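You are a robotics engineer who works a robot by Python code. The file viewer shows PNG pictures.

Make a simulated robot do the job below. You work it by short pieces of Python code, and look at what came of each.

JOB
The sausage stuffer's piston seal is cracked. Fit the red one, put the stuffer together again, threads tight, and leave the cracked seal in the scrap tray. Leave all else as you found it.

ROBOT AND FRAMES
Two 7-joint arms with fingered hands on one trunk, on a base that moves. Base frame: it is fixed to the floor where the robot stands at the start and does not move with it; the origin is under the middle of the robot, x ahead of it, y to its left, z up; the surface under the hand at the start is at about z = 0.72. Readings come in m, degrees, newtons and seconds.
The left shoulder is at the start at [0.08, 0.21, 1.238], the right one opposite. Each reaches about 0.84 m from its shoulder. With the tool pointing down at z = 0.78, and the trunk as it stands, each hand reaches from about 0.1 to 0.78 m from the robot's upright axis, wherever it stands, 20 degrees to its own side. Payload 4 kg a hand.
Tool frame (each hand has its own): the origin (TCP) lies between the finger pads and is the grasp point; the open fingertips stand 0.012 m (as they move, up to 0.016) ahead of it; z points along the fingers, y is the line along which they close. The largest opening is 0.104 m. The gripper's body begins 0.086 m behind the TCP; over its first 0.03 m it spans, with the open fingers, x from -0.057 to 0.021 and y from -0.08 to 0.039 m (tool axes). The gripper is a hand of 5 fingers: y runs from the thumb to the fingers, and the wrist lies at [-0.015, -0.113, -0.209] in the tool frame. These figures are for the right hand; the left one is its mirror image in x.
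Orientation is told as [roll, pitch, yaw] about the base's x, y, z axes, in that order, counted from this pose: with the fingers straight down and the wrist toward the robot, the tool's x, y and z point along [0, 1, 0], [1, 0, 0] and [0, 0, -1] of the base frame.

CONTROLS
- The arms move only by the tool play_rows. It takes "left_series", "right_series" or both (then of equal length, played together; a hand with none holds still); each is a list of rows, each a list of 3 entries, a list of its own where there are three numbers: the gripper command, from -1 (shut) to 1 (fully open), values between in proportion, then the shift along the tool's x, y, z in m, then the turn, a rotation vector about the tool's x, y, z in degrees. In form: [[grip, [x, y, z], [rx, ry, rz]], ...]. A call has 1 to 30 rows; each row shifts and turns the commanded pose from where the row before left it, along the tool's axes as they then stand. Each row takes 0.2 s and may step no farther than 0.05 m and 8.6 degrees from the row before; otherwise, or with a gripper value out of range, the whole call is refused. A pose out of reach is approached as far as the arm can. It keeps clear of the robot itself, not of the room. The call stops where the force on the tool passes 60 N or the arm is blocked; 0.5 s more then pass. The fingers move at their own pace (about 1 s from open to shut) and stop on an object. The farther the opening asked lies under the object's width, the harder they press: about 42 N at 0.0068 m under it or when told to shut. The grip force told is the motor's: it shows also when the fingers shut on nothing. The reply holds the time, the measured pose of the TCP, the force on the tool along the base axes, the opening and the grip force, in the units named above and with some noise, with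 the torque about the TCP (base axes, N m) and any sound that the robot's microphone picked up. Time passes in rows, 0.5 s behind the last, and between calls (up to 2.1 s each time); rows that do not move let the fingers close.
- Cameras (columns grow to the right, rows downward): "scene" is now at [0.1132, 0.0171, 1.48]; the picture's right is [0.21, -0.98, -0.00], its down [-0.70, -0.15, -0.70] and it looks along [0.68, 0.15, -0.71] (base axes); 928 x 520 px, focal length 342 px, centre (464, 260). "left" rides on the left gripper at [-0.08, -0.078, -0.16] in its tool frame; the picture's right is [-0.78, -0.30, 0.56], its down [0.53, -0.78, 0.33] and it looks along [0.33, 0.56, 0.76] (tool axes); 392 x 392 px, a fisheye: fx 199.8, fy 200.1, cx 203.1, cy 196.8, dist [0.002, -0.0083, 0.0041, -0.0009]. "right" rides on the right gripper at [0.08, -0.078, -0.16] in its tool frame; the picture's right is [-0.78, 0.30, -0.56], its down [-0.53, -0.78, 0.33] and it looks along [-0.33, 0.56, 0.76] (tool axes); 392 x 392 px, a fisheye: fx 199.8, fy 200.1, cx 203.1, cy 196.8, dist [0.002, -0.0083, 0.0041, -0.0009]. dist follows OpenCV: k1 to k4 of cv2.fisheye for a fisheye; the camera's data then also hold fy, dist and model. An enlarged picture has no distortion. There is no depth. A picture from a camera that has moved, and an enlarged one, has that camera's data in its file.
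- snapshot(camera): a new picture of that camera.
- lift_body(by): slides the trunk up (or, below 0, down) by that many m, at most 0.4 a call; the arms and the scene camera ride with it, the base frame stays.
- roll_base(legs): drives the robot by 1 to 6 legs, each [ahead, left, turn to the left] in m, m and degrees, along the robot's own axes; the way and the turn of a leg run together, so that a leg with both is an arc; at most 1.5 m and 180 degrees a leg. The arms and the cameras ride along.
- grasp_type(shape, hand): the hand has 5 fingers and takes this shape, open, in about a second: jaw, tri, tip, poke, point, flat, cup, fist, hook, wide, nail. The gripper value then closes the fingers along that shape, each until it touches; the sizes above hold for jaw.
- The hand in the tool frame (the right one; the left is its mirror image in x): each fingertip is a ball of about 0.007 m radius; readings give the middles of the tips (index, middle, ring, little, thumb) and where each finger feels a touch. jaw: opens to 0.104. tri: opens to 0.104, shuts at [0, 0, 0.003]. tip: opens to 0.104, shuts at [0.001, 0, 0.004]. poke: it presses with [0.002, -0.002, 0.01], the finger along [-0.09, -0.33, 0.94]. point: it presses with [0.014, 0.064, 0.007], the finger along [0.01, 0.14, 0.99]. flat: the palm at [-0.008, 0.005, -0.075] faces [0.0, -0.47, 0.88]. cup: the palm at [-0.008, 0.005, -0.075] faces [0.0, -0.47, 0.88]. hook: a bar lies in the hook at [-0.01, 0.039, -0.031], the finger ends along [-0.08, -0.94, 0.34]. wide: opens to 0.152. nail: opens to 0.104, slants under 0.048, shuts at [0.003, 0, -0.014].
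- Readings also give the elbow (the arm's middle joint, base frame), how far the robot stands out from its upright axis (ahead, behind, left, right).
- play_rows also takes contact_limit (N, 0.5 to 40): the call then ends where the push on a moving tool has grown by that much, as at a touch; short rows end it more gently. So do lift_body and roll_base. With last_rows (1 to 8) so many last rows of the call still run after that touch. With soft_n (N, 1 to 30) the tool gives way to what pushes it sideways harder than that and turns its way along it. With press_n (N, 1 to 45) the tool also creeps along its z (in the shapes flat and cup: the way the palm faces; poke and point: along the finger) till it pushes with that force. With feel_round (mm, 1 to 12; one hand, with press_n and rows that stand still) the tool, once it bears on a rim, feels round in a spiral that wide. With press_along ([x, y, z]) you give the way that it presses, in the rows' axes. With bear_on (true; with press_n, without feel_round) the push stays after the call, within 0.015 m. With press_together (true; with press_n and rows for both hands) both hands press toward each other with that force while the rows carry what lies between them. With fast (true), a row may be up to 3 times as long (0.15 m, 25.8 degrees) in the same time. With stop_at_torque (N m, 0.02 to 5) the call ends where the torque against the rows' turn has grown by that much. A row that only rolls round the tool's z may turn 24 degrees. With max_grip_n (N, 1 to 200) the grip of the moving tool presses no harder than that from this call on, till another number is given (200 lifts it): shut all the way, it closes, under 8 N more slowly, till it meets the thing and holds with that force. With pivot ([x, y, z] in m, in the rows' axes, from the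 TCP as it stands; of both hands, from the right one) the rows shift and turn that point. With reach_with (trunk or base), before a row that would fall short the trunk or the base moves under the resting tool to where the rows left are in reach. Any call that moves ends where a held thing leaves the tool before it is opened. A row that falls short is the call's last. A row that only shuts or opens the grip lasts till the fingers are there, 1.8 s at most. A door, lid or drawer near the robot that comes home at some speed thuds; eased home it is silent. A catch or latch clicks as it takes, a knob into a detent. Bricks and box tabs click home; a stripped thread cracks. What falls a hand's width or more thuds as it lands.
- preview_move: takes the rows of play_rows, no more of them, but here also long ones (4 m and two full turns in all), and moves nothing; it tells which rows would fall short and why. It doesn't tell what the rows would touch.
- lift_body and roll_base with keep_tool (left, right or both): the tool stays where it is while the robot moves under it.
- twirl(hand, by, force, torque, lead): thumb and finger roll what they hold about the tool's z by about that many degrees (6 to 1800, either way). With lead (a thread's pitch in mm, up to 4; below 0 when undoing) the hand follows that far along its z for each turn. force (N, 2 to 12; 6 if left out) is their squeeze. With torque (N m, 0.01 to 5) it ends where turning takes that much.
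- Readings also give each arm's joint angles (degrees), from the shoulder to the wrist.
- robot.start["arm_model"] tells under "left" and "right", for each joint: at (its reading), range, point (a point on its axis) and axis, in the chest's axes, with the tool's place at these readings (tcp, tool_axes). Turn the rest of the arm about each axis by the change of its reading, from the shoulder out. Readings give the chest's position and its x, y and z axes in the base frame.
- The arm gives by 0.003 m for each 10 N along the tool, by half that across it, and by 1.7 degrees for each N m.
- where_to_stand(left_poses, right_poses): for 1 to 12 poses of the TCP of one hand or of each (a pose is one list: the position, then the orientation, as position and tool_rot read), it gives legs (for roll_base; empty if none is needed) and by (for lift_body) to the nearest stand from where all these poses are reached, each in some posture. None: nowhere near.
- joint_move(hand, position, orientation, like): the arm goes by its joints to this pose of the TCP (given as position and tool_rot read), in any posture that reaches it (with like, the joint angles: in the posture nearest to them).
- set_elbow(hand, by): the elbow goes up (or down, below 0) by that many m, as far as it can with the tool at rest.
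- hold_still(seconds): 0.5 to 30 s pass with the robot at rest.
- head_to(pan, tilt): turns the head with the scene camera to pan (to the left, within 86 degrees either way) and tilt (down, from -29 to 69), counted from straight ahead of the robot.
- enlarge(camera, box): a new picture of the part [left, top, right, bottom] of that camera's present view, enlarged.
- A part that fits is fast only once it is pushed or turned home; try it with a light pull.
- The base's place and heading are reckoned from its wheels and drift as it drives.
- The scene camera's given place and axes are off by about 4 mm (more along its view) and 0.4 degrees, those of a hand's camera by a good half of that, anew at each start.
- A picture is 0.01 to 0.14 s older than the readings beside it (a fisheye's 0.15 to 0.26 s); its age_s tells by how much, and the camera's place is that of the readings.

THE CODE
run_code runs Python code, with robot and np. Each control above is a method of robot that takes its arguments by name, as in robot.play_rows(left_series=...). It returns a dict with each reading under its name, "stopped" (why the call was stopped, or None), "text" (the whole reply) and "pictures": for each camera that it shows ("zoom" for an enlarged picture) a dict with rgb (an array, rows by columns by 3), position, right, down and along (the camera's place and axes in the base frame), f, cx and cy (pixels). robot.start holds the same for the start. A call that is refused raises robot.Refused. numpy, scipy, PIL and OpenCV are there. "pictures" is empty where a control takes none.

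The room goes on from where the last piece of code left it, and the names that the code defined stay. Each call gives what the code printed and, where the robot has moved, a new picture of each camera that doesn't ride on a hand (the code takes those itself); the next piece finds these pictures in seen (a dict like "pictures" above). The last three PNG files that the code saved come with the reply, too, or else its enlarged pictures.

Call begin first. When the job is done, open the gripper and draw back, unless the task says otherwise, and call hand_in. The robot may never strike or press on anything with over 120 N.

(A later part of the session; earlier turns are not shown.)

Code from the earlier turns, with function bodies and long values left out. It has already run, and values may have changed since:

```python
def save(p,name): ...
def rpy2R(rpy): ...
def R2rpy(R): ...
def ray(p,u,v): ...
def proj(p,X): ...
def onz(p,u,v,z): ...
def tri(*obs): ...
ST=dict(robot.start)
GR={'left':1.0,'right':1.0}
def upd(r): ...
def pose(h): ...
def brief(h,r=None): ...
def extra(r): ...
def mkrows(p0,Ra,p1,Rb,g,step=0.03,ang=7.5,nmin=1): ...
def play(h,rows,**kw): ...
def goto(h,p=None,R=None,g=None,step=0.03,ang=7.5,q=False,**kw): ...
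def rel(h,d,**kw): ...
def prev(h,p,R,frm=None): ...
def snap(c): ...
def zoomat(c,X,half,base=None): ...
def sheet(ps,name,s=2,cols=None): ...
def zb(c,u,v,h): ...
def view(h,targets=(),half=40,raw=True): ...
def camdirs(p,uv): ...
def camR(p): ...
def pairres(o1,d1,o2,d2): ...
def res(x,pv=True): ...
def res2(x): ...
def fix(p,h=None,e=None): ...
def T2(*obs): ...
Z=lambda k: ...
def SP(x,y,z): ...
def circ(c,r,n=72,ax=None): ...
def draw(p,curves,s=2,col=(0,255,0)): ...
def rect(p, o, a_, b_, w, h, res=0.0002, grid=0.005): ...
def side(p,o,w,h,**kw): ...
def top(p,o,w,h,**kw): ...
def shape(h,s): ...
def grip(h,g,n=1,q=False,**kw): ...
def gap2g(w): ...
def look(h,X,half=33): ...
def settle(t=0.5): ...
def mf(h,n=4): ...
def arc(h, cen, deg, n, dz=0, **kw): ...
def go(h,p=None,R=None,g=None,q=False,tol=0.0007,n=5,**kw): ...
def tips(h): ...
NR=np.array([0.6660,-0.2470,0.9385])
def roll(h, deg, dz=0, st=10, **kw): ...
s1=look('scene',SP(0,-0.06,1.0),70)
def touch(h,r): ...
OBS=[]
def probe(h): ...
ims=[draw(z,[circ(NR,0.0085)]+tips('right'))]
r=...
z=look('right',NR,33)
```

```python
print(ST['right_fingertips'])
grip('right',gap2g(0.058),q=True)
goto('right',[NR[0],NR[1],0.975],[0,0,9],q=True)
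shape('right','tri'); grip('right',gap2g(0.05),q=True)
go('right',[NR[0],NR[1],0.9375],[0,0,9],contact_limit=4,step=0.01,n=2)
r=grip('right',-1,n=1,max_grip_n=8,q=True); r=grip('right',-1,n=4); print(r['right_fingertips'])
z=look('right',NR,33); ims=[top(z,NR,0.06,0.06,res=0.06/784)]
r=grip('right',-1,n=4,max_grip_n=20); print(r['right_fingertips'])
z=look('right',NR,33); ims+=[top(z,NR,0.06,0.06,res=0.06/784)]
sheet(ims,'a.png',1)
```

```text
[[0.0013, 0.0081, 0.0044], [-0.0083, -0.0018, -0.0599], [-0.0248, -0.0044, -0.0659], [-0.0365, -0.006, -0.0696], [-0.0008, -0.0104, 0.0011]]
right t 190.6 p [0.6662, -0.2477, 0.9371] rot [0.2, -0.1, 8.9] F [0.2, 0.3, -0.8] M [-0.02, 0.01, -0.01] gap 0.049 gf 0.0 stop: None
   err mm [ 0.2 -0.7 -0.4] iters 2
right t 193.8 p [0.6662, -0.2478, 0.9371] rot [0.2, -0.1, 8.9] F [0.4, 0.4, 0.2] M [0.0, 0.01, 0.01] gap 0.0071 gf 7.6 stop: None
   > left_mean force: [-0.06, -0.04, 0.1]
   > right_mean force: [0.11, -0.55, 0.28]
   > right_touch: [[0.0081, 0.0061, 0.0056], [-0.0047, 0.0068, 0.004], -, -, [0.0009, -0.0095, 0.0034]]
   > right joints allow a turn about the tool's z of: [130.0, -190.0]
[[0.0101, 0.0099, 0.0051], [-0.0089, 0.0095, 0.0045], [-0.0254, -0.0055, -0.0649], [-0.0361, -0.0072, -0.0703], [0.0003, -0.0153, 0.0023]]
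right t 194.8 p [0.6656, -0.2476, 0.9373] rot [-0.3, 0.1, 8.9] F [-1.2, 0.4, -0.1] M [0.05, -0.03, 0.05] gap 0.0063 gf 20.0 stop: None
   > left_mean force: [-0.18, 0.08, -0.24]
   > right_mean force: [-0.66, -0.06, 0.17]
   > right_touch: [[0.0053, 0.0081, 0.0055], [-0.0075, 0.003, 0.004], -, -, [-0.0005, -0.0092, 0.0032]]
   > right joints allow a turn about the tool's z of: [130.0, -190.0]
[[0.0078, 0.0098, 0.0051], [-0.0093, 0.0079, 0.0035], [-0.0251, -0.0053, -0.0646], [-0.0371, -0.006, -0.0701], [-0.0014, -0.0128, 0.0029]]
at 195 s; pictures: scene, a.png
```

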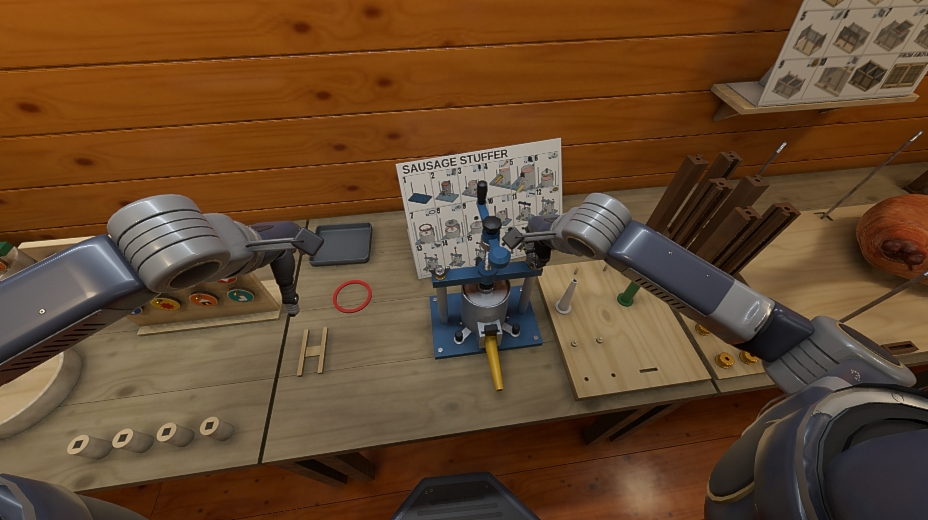

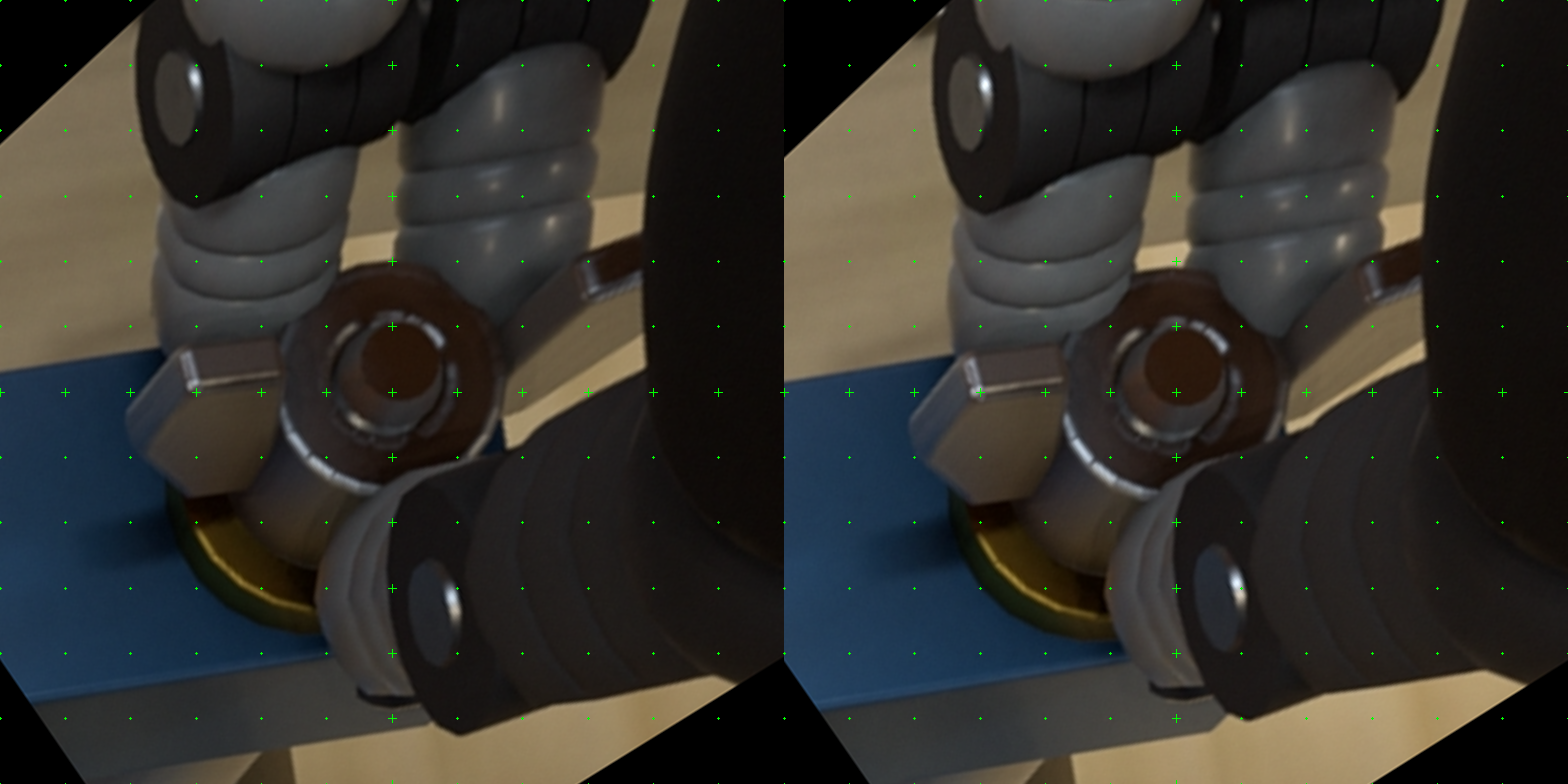

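```python
ims=[]
for i in range(12):
    r=roll('right',4,stop_at_torque=0.8); print(ST['right_tool_rot'],ST['right_moment'],ST['right_wrist_force'],ST['right_finger_gap'],r['stopped'])
    if i%4==3: z=look('right',NR,33); ims.append(top(z,NR,0.06,0.06,res=0.06/520))
    if r['stopped']: break
extra(r)
sheet(ims,'a.png',1)
```

```text
[-0.2, 0.2, 12.8] [0.02, 0.0, -0.02] [-0.3, -1.7, 0.5] 0.0062 None
[-0.2, 0.1, 16.5] [-0.02, -0.03, 0.01] [1.5, -1.8, -0.3] 0.0054 None
[0.0, -0.1, 20.6] [-0.01, -0.02, -0.01] [-0.2, -2.7, -0.4] 0.0055 None
[-0.1, -0.3, 24.8] [0.01, -0.07, 0.03] [1.7, -3.1, -0.2] 0.0055 None
[0.0, 0.0, 28.9] [0.0, -0.07, -0.08] [2.6, -2.3, 0.2] 0.0056 None
[-0.3, -0.1, 33.0] [0.05, -0.09, -0.06] [2.0, -3.2, 0.0] 0.0047 None
[-0.3, 0.0, 36.7] [0.02, -0.07, -0.06] [1.8, -3.4, -0.1] 0.0046 None
[-0.3, 0.0, 40.9] [0.04, -0.05, -0.04] [3.9, -2.1, 0.6] 0.0046 None
[-0.3, -0.1, 45.0] [-0.03, -0.06, 0.03] [1.4, -1.5, 1.1] 0.0037 None
[-0.2, -0.1, 48.9] [0.07, 0.02, 0.03] [6.7, -2.2, -0.3] 0.0045 None
[-0.3, -0.1, 52.6] [0.0, -0.06, -0.07] [5.0, -4.4, 0.8] 0.003 None
[-0.3, 0.0, 57.2] [0.04, -0.07, 0.06] [3.3, -4.0, 0.3] 0.0042 None
   > right_touch: [[0.0067, 0.0094, 0.005], [-0.0061, 0.0031, 0.005], -, -, [0.002, -0.0061, 0.0021]]
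   > right joints allow a turn about the tool's z of: [180.0, -150.0]
at 202 s; pictures: scene, a.png
```

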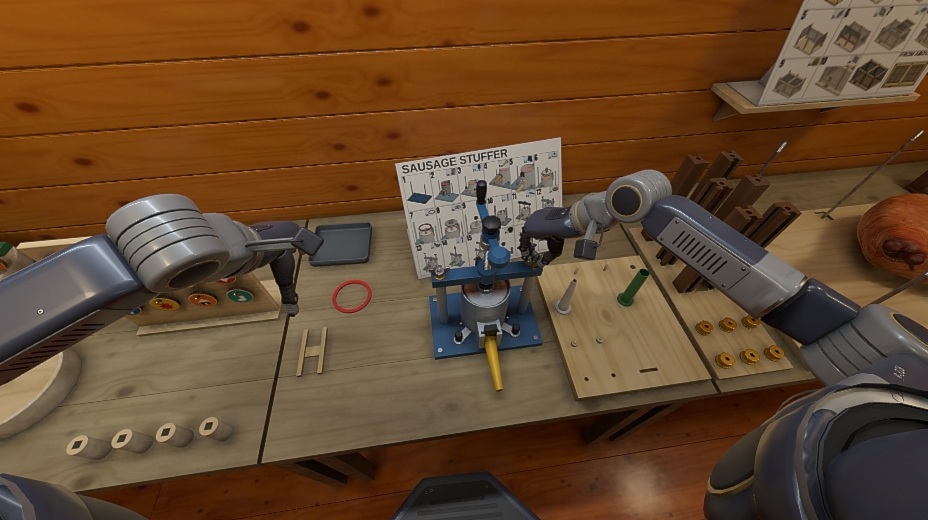

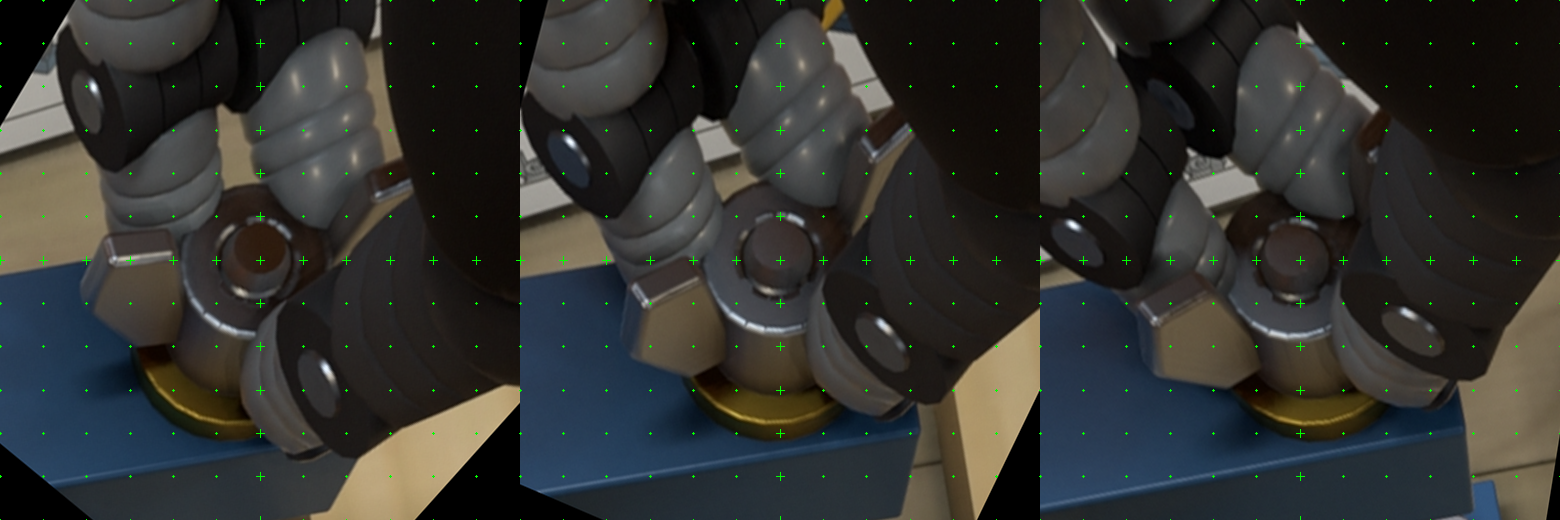

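```python
grip('right',-1,n=2,max_grip_n=10,q=True)
for i in range(4):
    r=roll('right',29,dz=0.0002,st=6,stop_at_torque=0.5); f=mf('right'); print(ST['right_tool_rot'],ST['right_moment'],f,ST['right_finger_gap'],r['stopped'])
    if r['stopped']: break
z=look('right',NR,33); ims=[top(z,NR,0.06,0.06,res=0.06/520)]
grip('right',gap2g(0.058),q=True)
z=look('right',NR,33); ims+=[top(z,NR,0.06,0.06,res=0.06/520)]
roll('right',-165,st=12); settle(); brief('right')
z=look('right',NR,33); ims+=[top(z,NR,0.06,0.06,res=0.06/520)]
sheet(ims,'a.png',1); sheet([z],'b.png',2)
```

```text
[-0.1, -0.2, 85.7] [-0.01, -0.08, -0.01] [ 7.04 -1.69  0.55] 0.0053 None
[-0.2, -0.3, 114.5] [0.01, -0.06, -0.03] [9.43 0.21 0.55] 0.0053 None
[-0.2, 0.1, 144.0] [0.08, -0.08, -0.05] [7.29 3.75 0.78] 0.0053 None
[-0.3, -0.2, 173.0] [0.04, -0.03, -0.02] [4.95 4.67 0.23] 0.0053 None
right t 218.2 p [0.6648, -0.2458, 0.9375] rot [0.2, 0.1, 8.2] F [1.0, -0.4, -0.2] M [-0.02, -0.03, 0.01] gap 0.0576 gf 0.0 stop: None
at 218 s; pictures: scene, a.png, b.png
```

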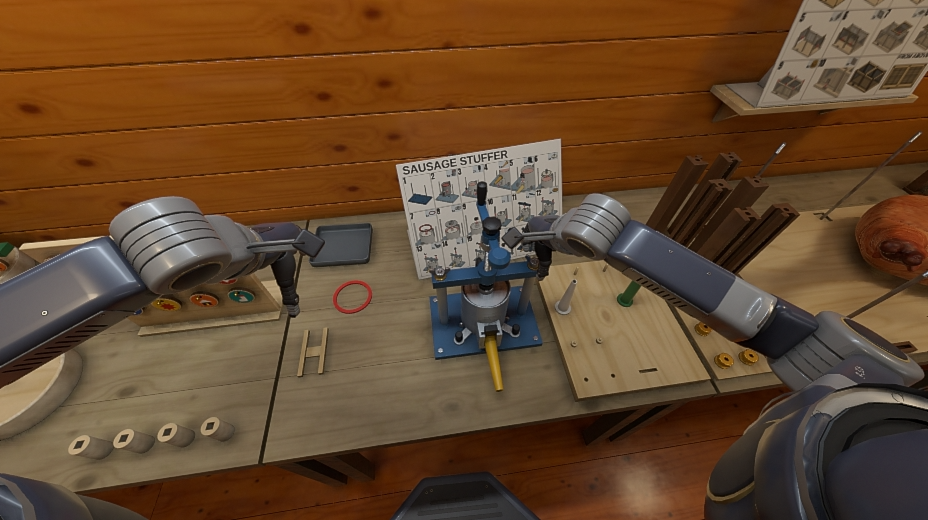

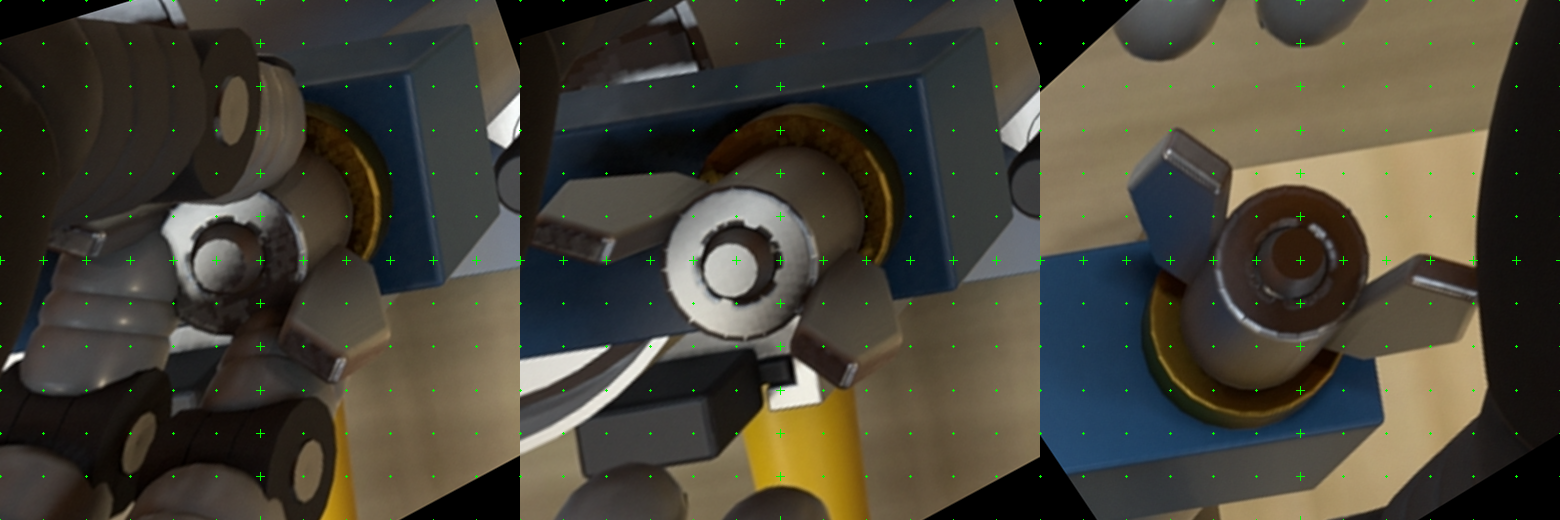

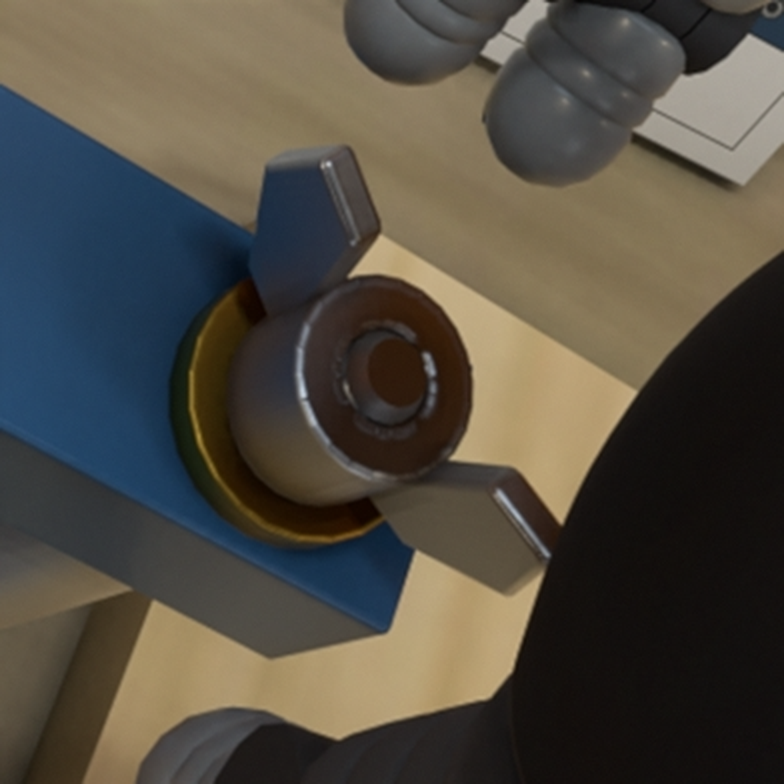

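```python
def path(h,poses,g=None,**kw):
    p0,Ra=pose(h); rows=[]; g=GR[h] if g is None else g
    for p,R in poses:
        R=rpy2R(R) if np.shape(R)==(3,) else R
        rows+=mkrows(p0,Ra,np.array(p,float),R,g,0.03,8.3); p0,Ra=np.array(p,float),R
    return play(h,rows,**kw)
CORR={'R':(np.array([-20,-6,54,85,114,144,174,190.]),np.array([[0,0],[0,0],[0.5,0],[2.0,-0.3],[2.8,0.5],[2.2,1.8],[0.8,3.0],[0.3,3.2]])/1000)}
def nutp(key,c,yaw,z):
    ys,cs=CORR[key]
    return np.array([c[0]+np.interp(yaw,ys,cs[:,0]),c[1]+np.interp(yaw,ys,cs[:,1]),z])
def swing(h,key,c,y0,y1,z0,z1,st=7.5,**kw):
    n=int(np.ceil(abs(y1-y0)/st))
    ps=[(nutp(key,c,y0+(y1-y0)*i/n,z0+(z1-z0)*i/n),[0,0,y0+(y1-y0)*i/n]) for i in range(1,n+1)]
    return path(h,ps,**kw)
def stroke(h,key,c,y0,y1,z,dz,F=8,opn=0.058,parts=3,tq=0.4):
    swing(h,key,c,ST[h+'_tool_rot'][2],y0,pose(h)[0][2],z) if abs(ST[h+'_tool_rot'][2]-y0)>3 else None
    go(h,nutp(key,c,y0,z),[0,0,y0],q=True,n=1,tol=0.001)
    pic=look(h,[c[0],c[1],z],33)
    grip(h,-1,n=1,max_grip_n=F,q=True); log=[np.round(mf(h),1)]
    for k in range(parts):
        a_=y0+(y1-y0)*k/parts; b_=y0+(y1-y0)*(k+1)/parts
        r=swing(h,key,c,a_,b_,z+dz*k/parts,z+dz*(k+1)/parts,stop_at_torque=tq)
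        log.append(np.round(mf(h),1))
        if r['stopped']: print('STOP',r['stopped']); extra(r); break
    print('z %.4f'%pose(h)[0][2],'gap',ST[h+'_finger_gap'],*log)
    return pic,r
ims=[]; zt=0.9378
for i in range(3):
    pic,r=stroke('right','R',NR,-6,174,zt,0.0007); zt+=0.0007
    ims.append(pic)
    if r['stopped']: break
    grip('right',gap2g(0.058),q=True)
swing('right','R',NR,174,-6,zt,zt); settle(); ims.append(look('right',NR,33))
sheet(ims,'a.png',2,2)
```

```text
z 0.9386 gap 0.0083 [ 2.1 -0.6  0.1] [ 0.9  2.4 -0.2] [ 1.4  3.1 -0.8] [ 1.1  5.9 -0.6]
z 0.9380 gap 0.0085 [-0.8 -2.2 -0.2] [ 0.1 -3.   1.6] [0.8 0.5 0.1] [0.1 4.4 0.2]
z 0.9392 gap 0.0104 [-0.5 -1.4  0.2] [ 2.5 -2.7  0.5] [ 2.6 -0.   0.8] [1.6 3.2 0. ]
at 284 s; pictures: scene, a.png
```

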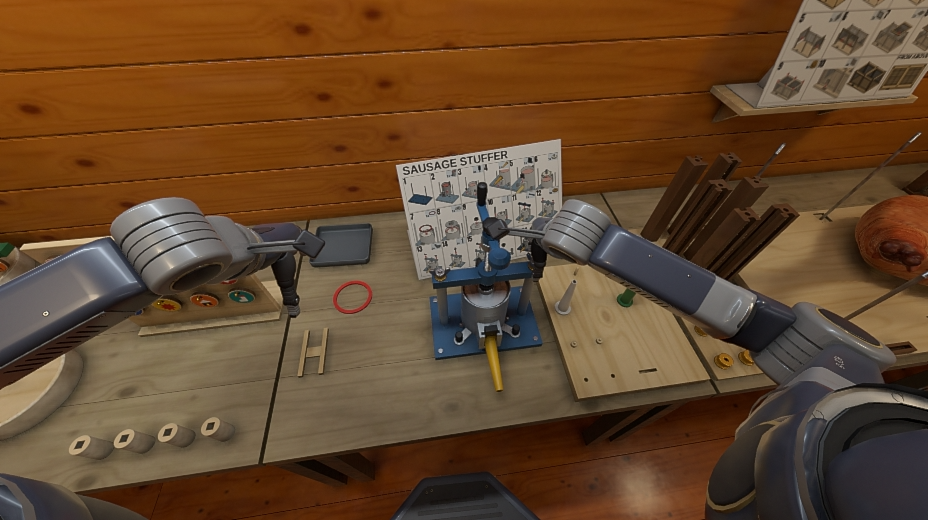

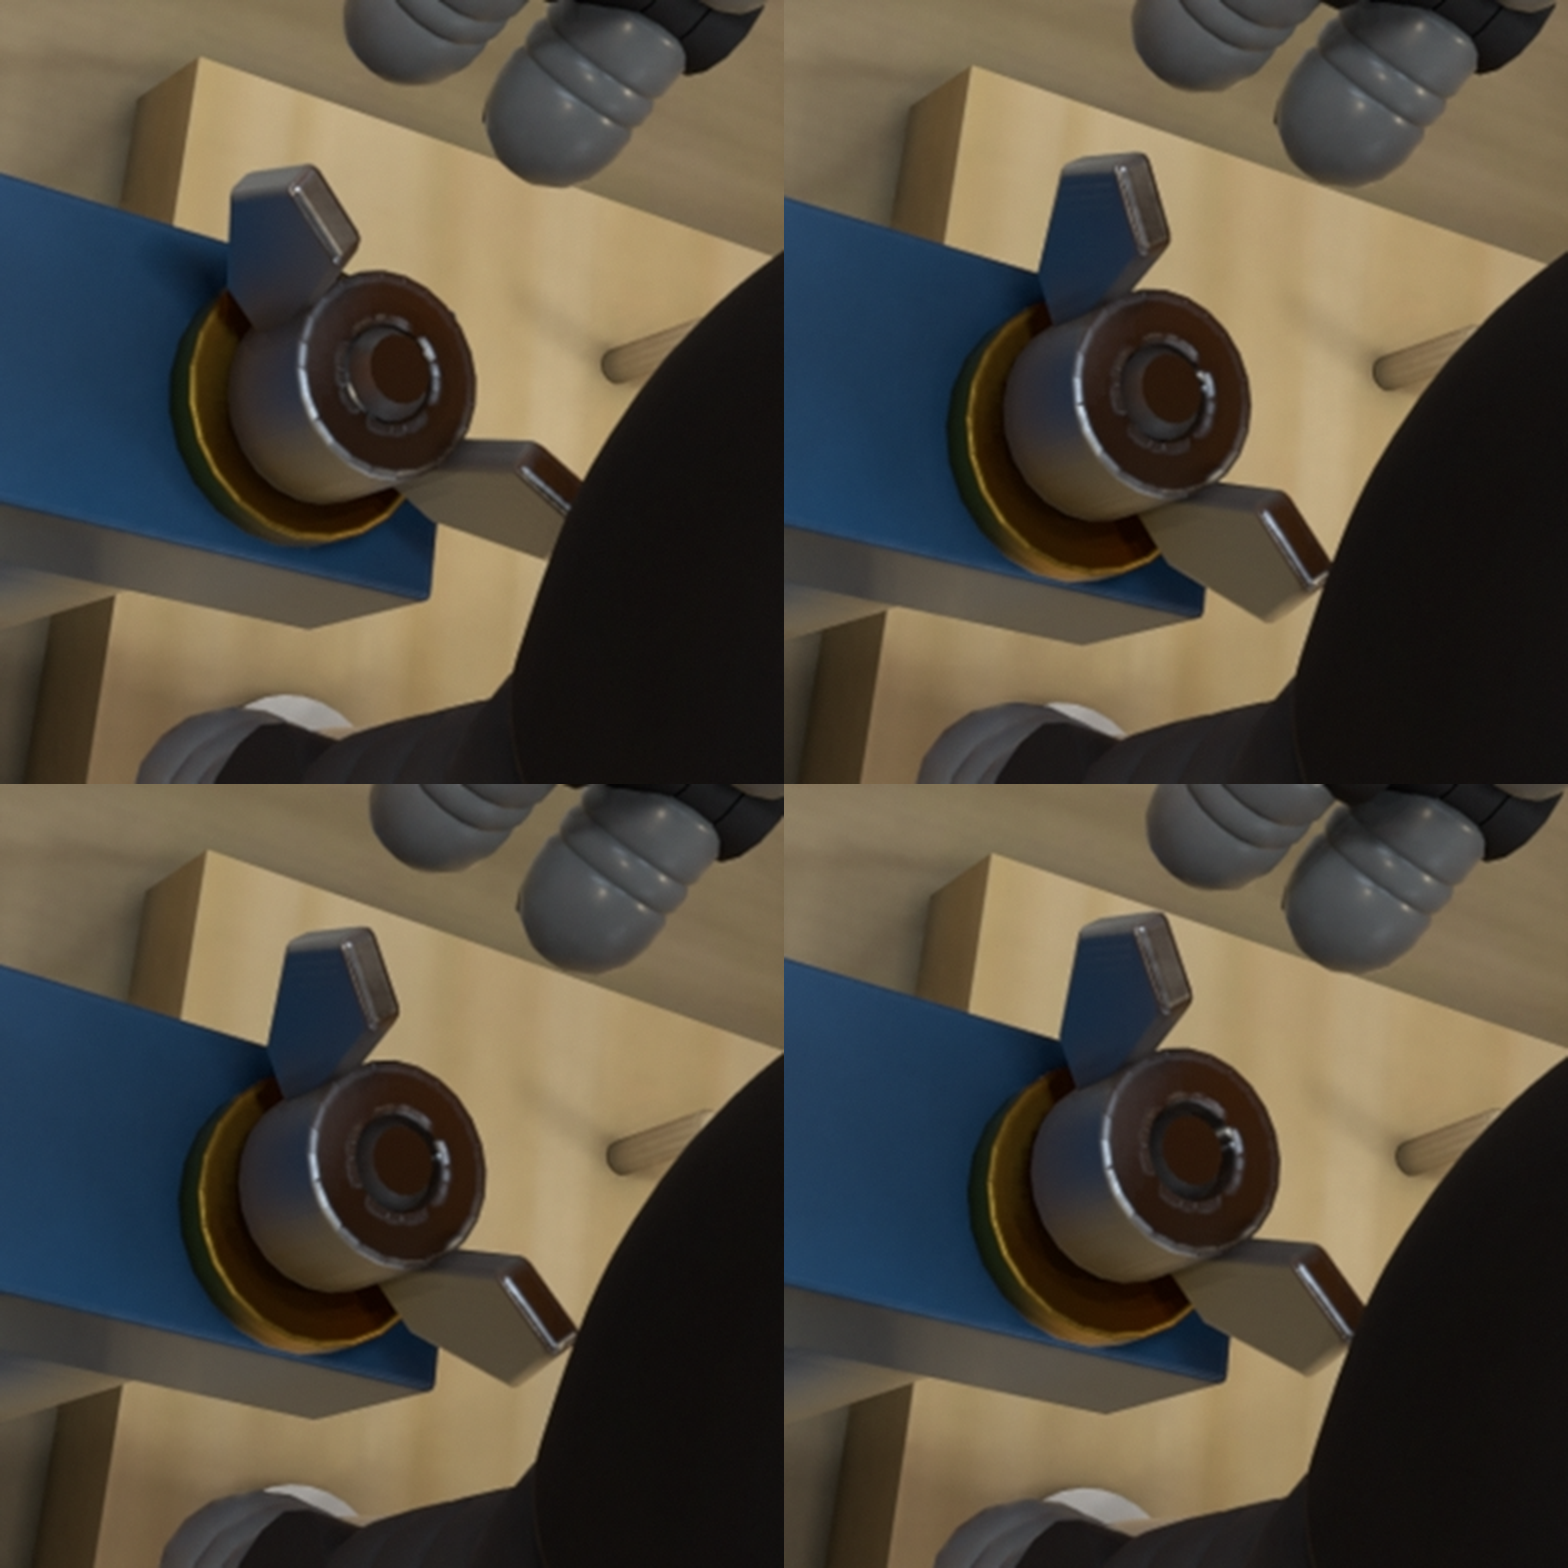

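```python
def pull(h,d=0.003,lim=2.5):
    f0=mf(h); z0=pose(h)[0][2]
    r=play(h,[[GR[h],[0,0,-d/3],[0,0,0]]]*3,contact_limit=lim)
    f1=mf(h); print('   pull dz %.1f mm'%((pose(h)[0][2]-z0)*1000),'dFz %.1f'%(f1[2]-f0[2]),'Fz %.1f'%f1[2],r['stopped'])
    return (r['stopped'] is None) and f1[2]>-1.0
nR=4
ims=[]
for i in range(4):
    pic,r=stroke('right','R',NR,-6,174,zt,0.00065,parts=2); zt+=0.00065; nR+=1
    ims.append(pic)
    if r['stopped']: break
    if pull('right'): print('FREE?'); break
    grip('right',gap2g(0.058),q=True)
ims.append(look('right',NR,33))
sheet(ims,'a.png',1,3); print(nR,zt)
save(look('scene',NR,43),'b.png')
```

```text
z 0.9418 gap 0.0087 [-0.2 -2.9  0.1] [-3.6 -3.3 -0.1] [-2.7  3.2 -1.2]
   pull dz 0.4 mm dFz -0.4 Fz -1.7 stopped in row 3 (right hand): the force on the tool changed by as much as was asked; the commanded pose now lies on the row's line, as far along as the tool got
z 0.9414 gap 0.0097 [-1.9 -2.   0. ] [ 0.8 -1.5 -2.7] [-0.1  2.9 -1.2]
   pull dz 0.0 mm dFz -0.2 Fz -1.6 stopped in row 3 (right hand): the force on the tool changed by as much as was asked; the commanded pose now lies on the row's line, as far along as the tool got
z 0.9423 gap 0.0086 [ 0.2 -2.6  0.4] [1.3 0.5 0. ] [ 0.1  5.2 -0.6]
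   pull dz 0.5 mm dFz 0.4 Fz -0.5 stopped in row 3 (right hand): the force on the tool changed by as much as was asked; the commanded pose now lies on the row's line, as far along as the tool got
z 0.9425 gap 0.0103 [-0.2 -1.9  0.2] [ 0.3 -0.2  0.2] [-3.   4.6  0.1]
   pull dz 0.3 mm dFz -0.7 Fz -0.8 stopped in row 3 (right hand): the force on the tool changed by as much as was asked; the commanded pose now lies on the row's line, as far along as the tool got
8 0.9425000000000002
at 375 s; pictures: scene, a.png, b.png
```

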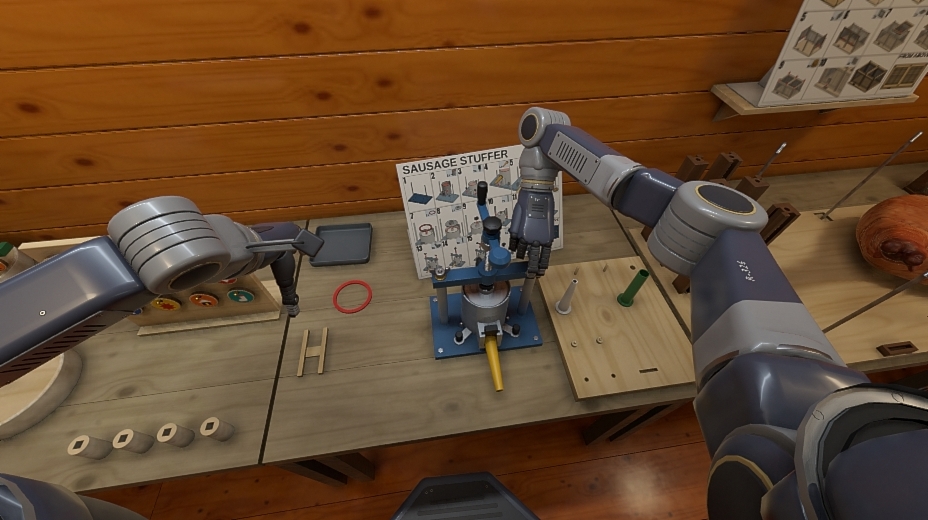

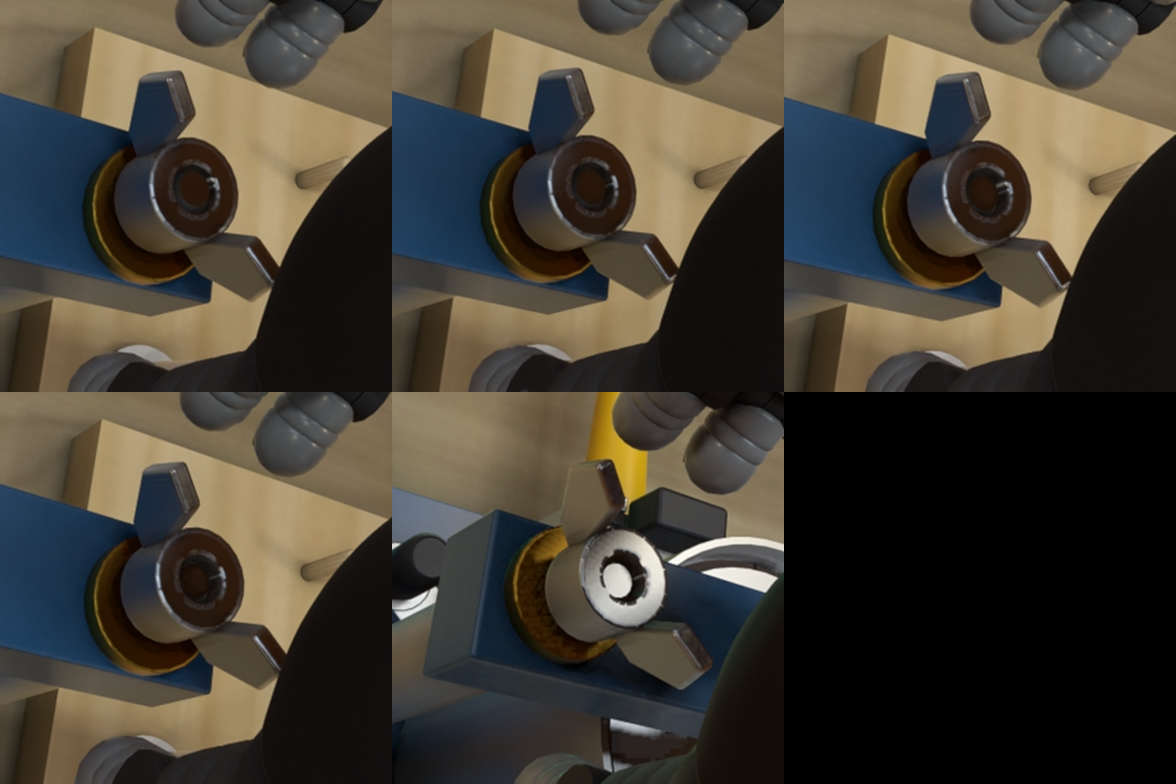

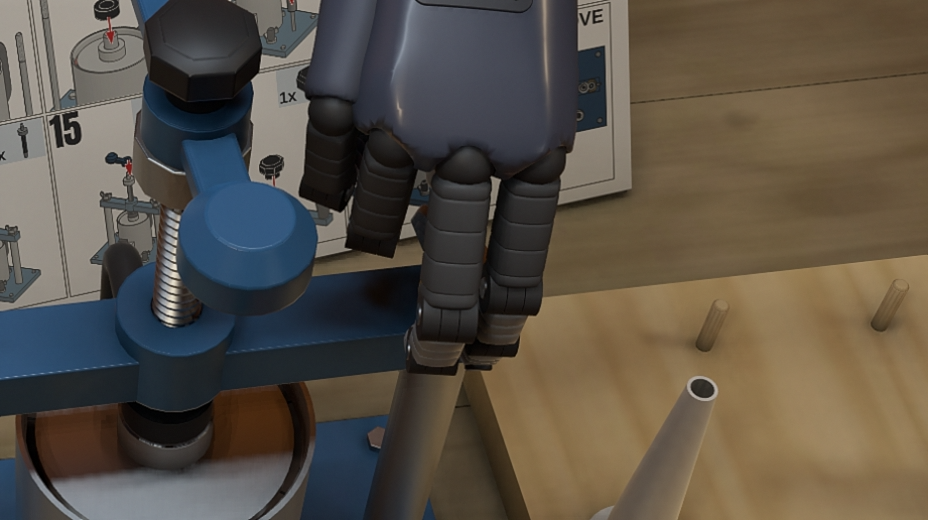

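```python
ims=[]
for i in range(4):
    pic,r=stroke('right','R',NR,-6,174,zt,0.00062,parts=2); zt+=0.00062; nR+=1
    ims.append(pic)
    if r['stopped']: break
    if pull('right',0.004,3): print('FREE?'); break
    grip('right',gap2g(0.058),q=True)
if GR['right']>-1:
    swing('right','R',NR,174,60,zt,zt); settle()
ims.append(look('right',NR,33))
sheet(ims,'a.png',1,3); print(nR,zt)
s=look('scene',NR,22)
sheet([side(s,NR,0.07,0.07,res=0.0001),side(ims[-1],NR,0.07,0.07,res=0.0001)],'b.png',1)
```

```text
z 0.9432 gap 0.0071 [-0.4 -1.9 -0.1] [-0.7  2.2 -0.1] [-4.1  4.4  0.3]
   pull dz 3.2 mm dFz -2.6 Fz -2.6 None
z 0.9436 gap 0.0075 [ 0.2 -0.   0.2] [-2.6  1.8  0.7] [-1.6 -1.3  0.7]
   pull dz 3.1 mm dFz -1.6 Fz -0.6 None
FREE?
10 0.9437400000000001
at 420 s; pictures: scene, a.png, b.png
```

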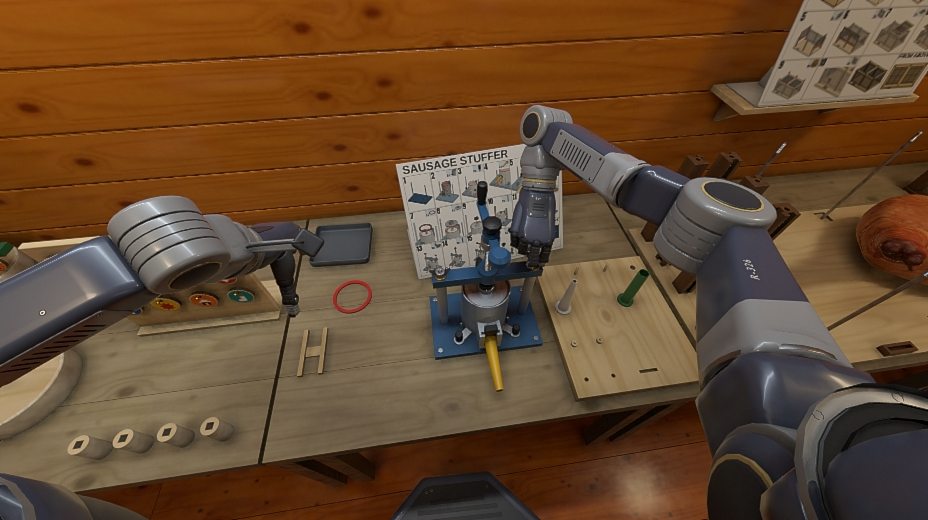

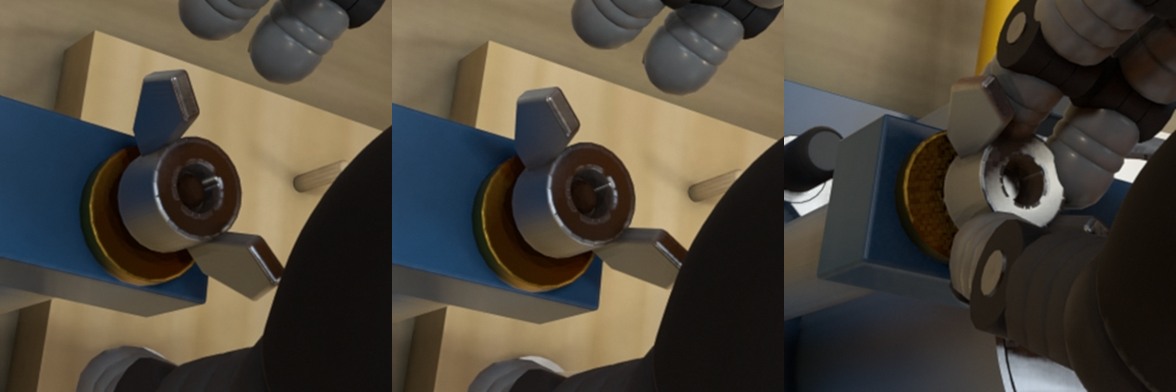

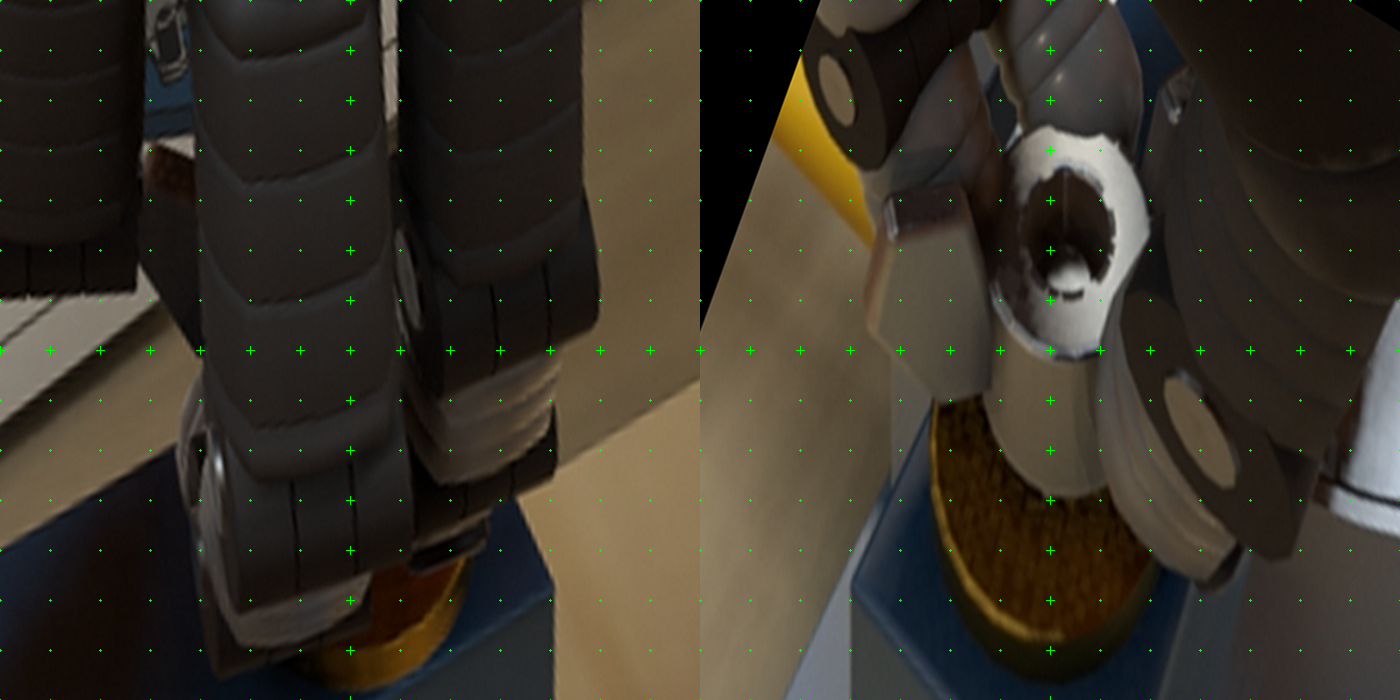

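```python
def inhand(h,half=33,off=(0,0,0.003)):
    p,R=pose(h); b=fix(snap(h),h); u,v=proj(b,p+R@np.array(off))
    return fix(zb(h,round(u),round(v),half),h)
ims=[inhand('right')]
for i in range(2):
    r=play('right',[[-1,[0,0,-0.001],[0,0,0]]]*2); f=mf('right'); print(pose('right')[0],f,ST['right_touch'])
    ims.append(inhand('right'))
sheet(ims,'a.png',1.3)
```

```text
[ 0.6663 -0.2448  0.9481] [-1.87 -1.28 -1.26] [[0.0059, 0.0079, 0.0045], [-0.0062, 0.0063, 0.0042], None, None, [0.0007, -0.008, 0.0028]]
[ 0.6664 -0.2447  0.9496] [-1.39 -1.06 -0.97] [[0.0058, 0.0077, 0.0033], [-0.0064, 0.0061, 0.0043], None, None, [0.0, -0.0083, 0.0029]]
at 423 s; pictures: scene, a.png
```

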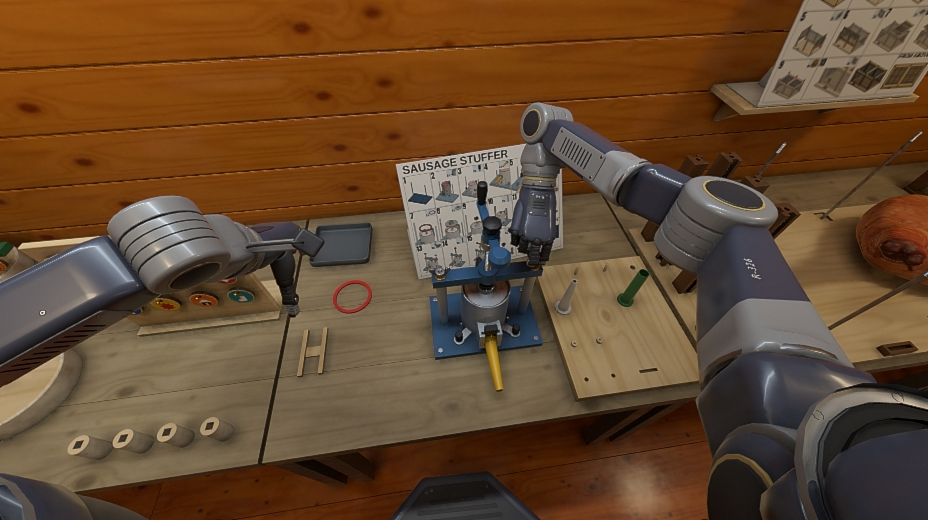

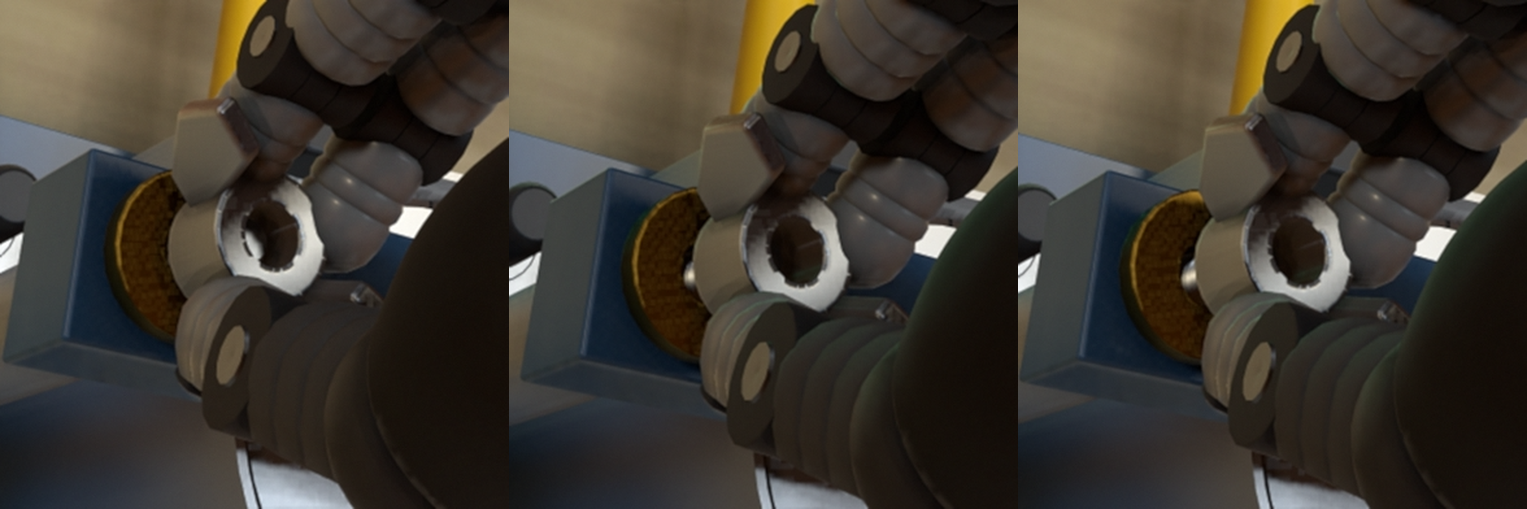

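```python
r=play('right',[[-1,[0,0,-0.002],[0,0,0]]]*8); print(mf('right')); ims=[inhand('right')]
print('rod exit pose',pose('right')[0])
rel('right',[0,0,0.02],q=True,step=0.01)
goto('right',[0.665,-0.30,1.0],[0,0,120],q=True,step=0.015,ang=6)
goto('right',[0.64,-0.37,0.96],[0,0,20],step=0.015,ang=6); settle()
ims.append(inhand('right'))
b=fix(snap('right'),'right'); ims.append(b)
sheet(ims,'a.png',1.3)
s=look('scene',[0.67,-0.43,0.75],85); save(s,'b.png'); SB=s
```

```text
[ 0.11 -0.31 -0.51]
rod exit pose [ 0.6674 -0.2436  0.9664]
right t 433.5 p [0.6398, -0.3711, 0.9622] rot [-0.1, -0.1, 20.4] F [-0.7, 0.7, -1.1] M [0.02, 0.02, 0.03] gap 0.0075 gf 8.0 stop: None
   > right_touch: [[0.0046, 0.0076, 0.0041], [-0.0065, 0.0057, 0.0037], -, -, [-0.0009, -0.0076, 0.0034]]
   > right joints allow a turn about the tool's z of: [150.0, -180.0]
at 434 s; pictures: scene, a.png, b.png
```

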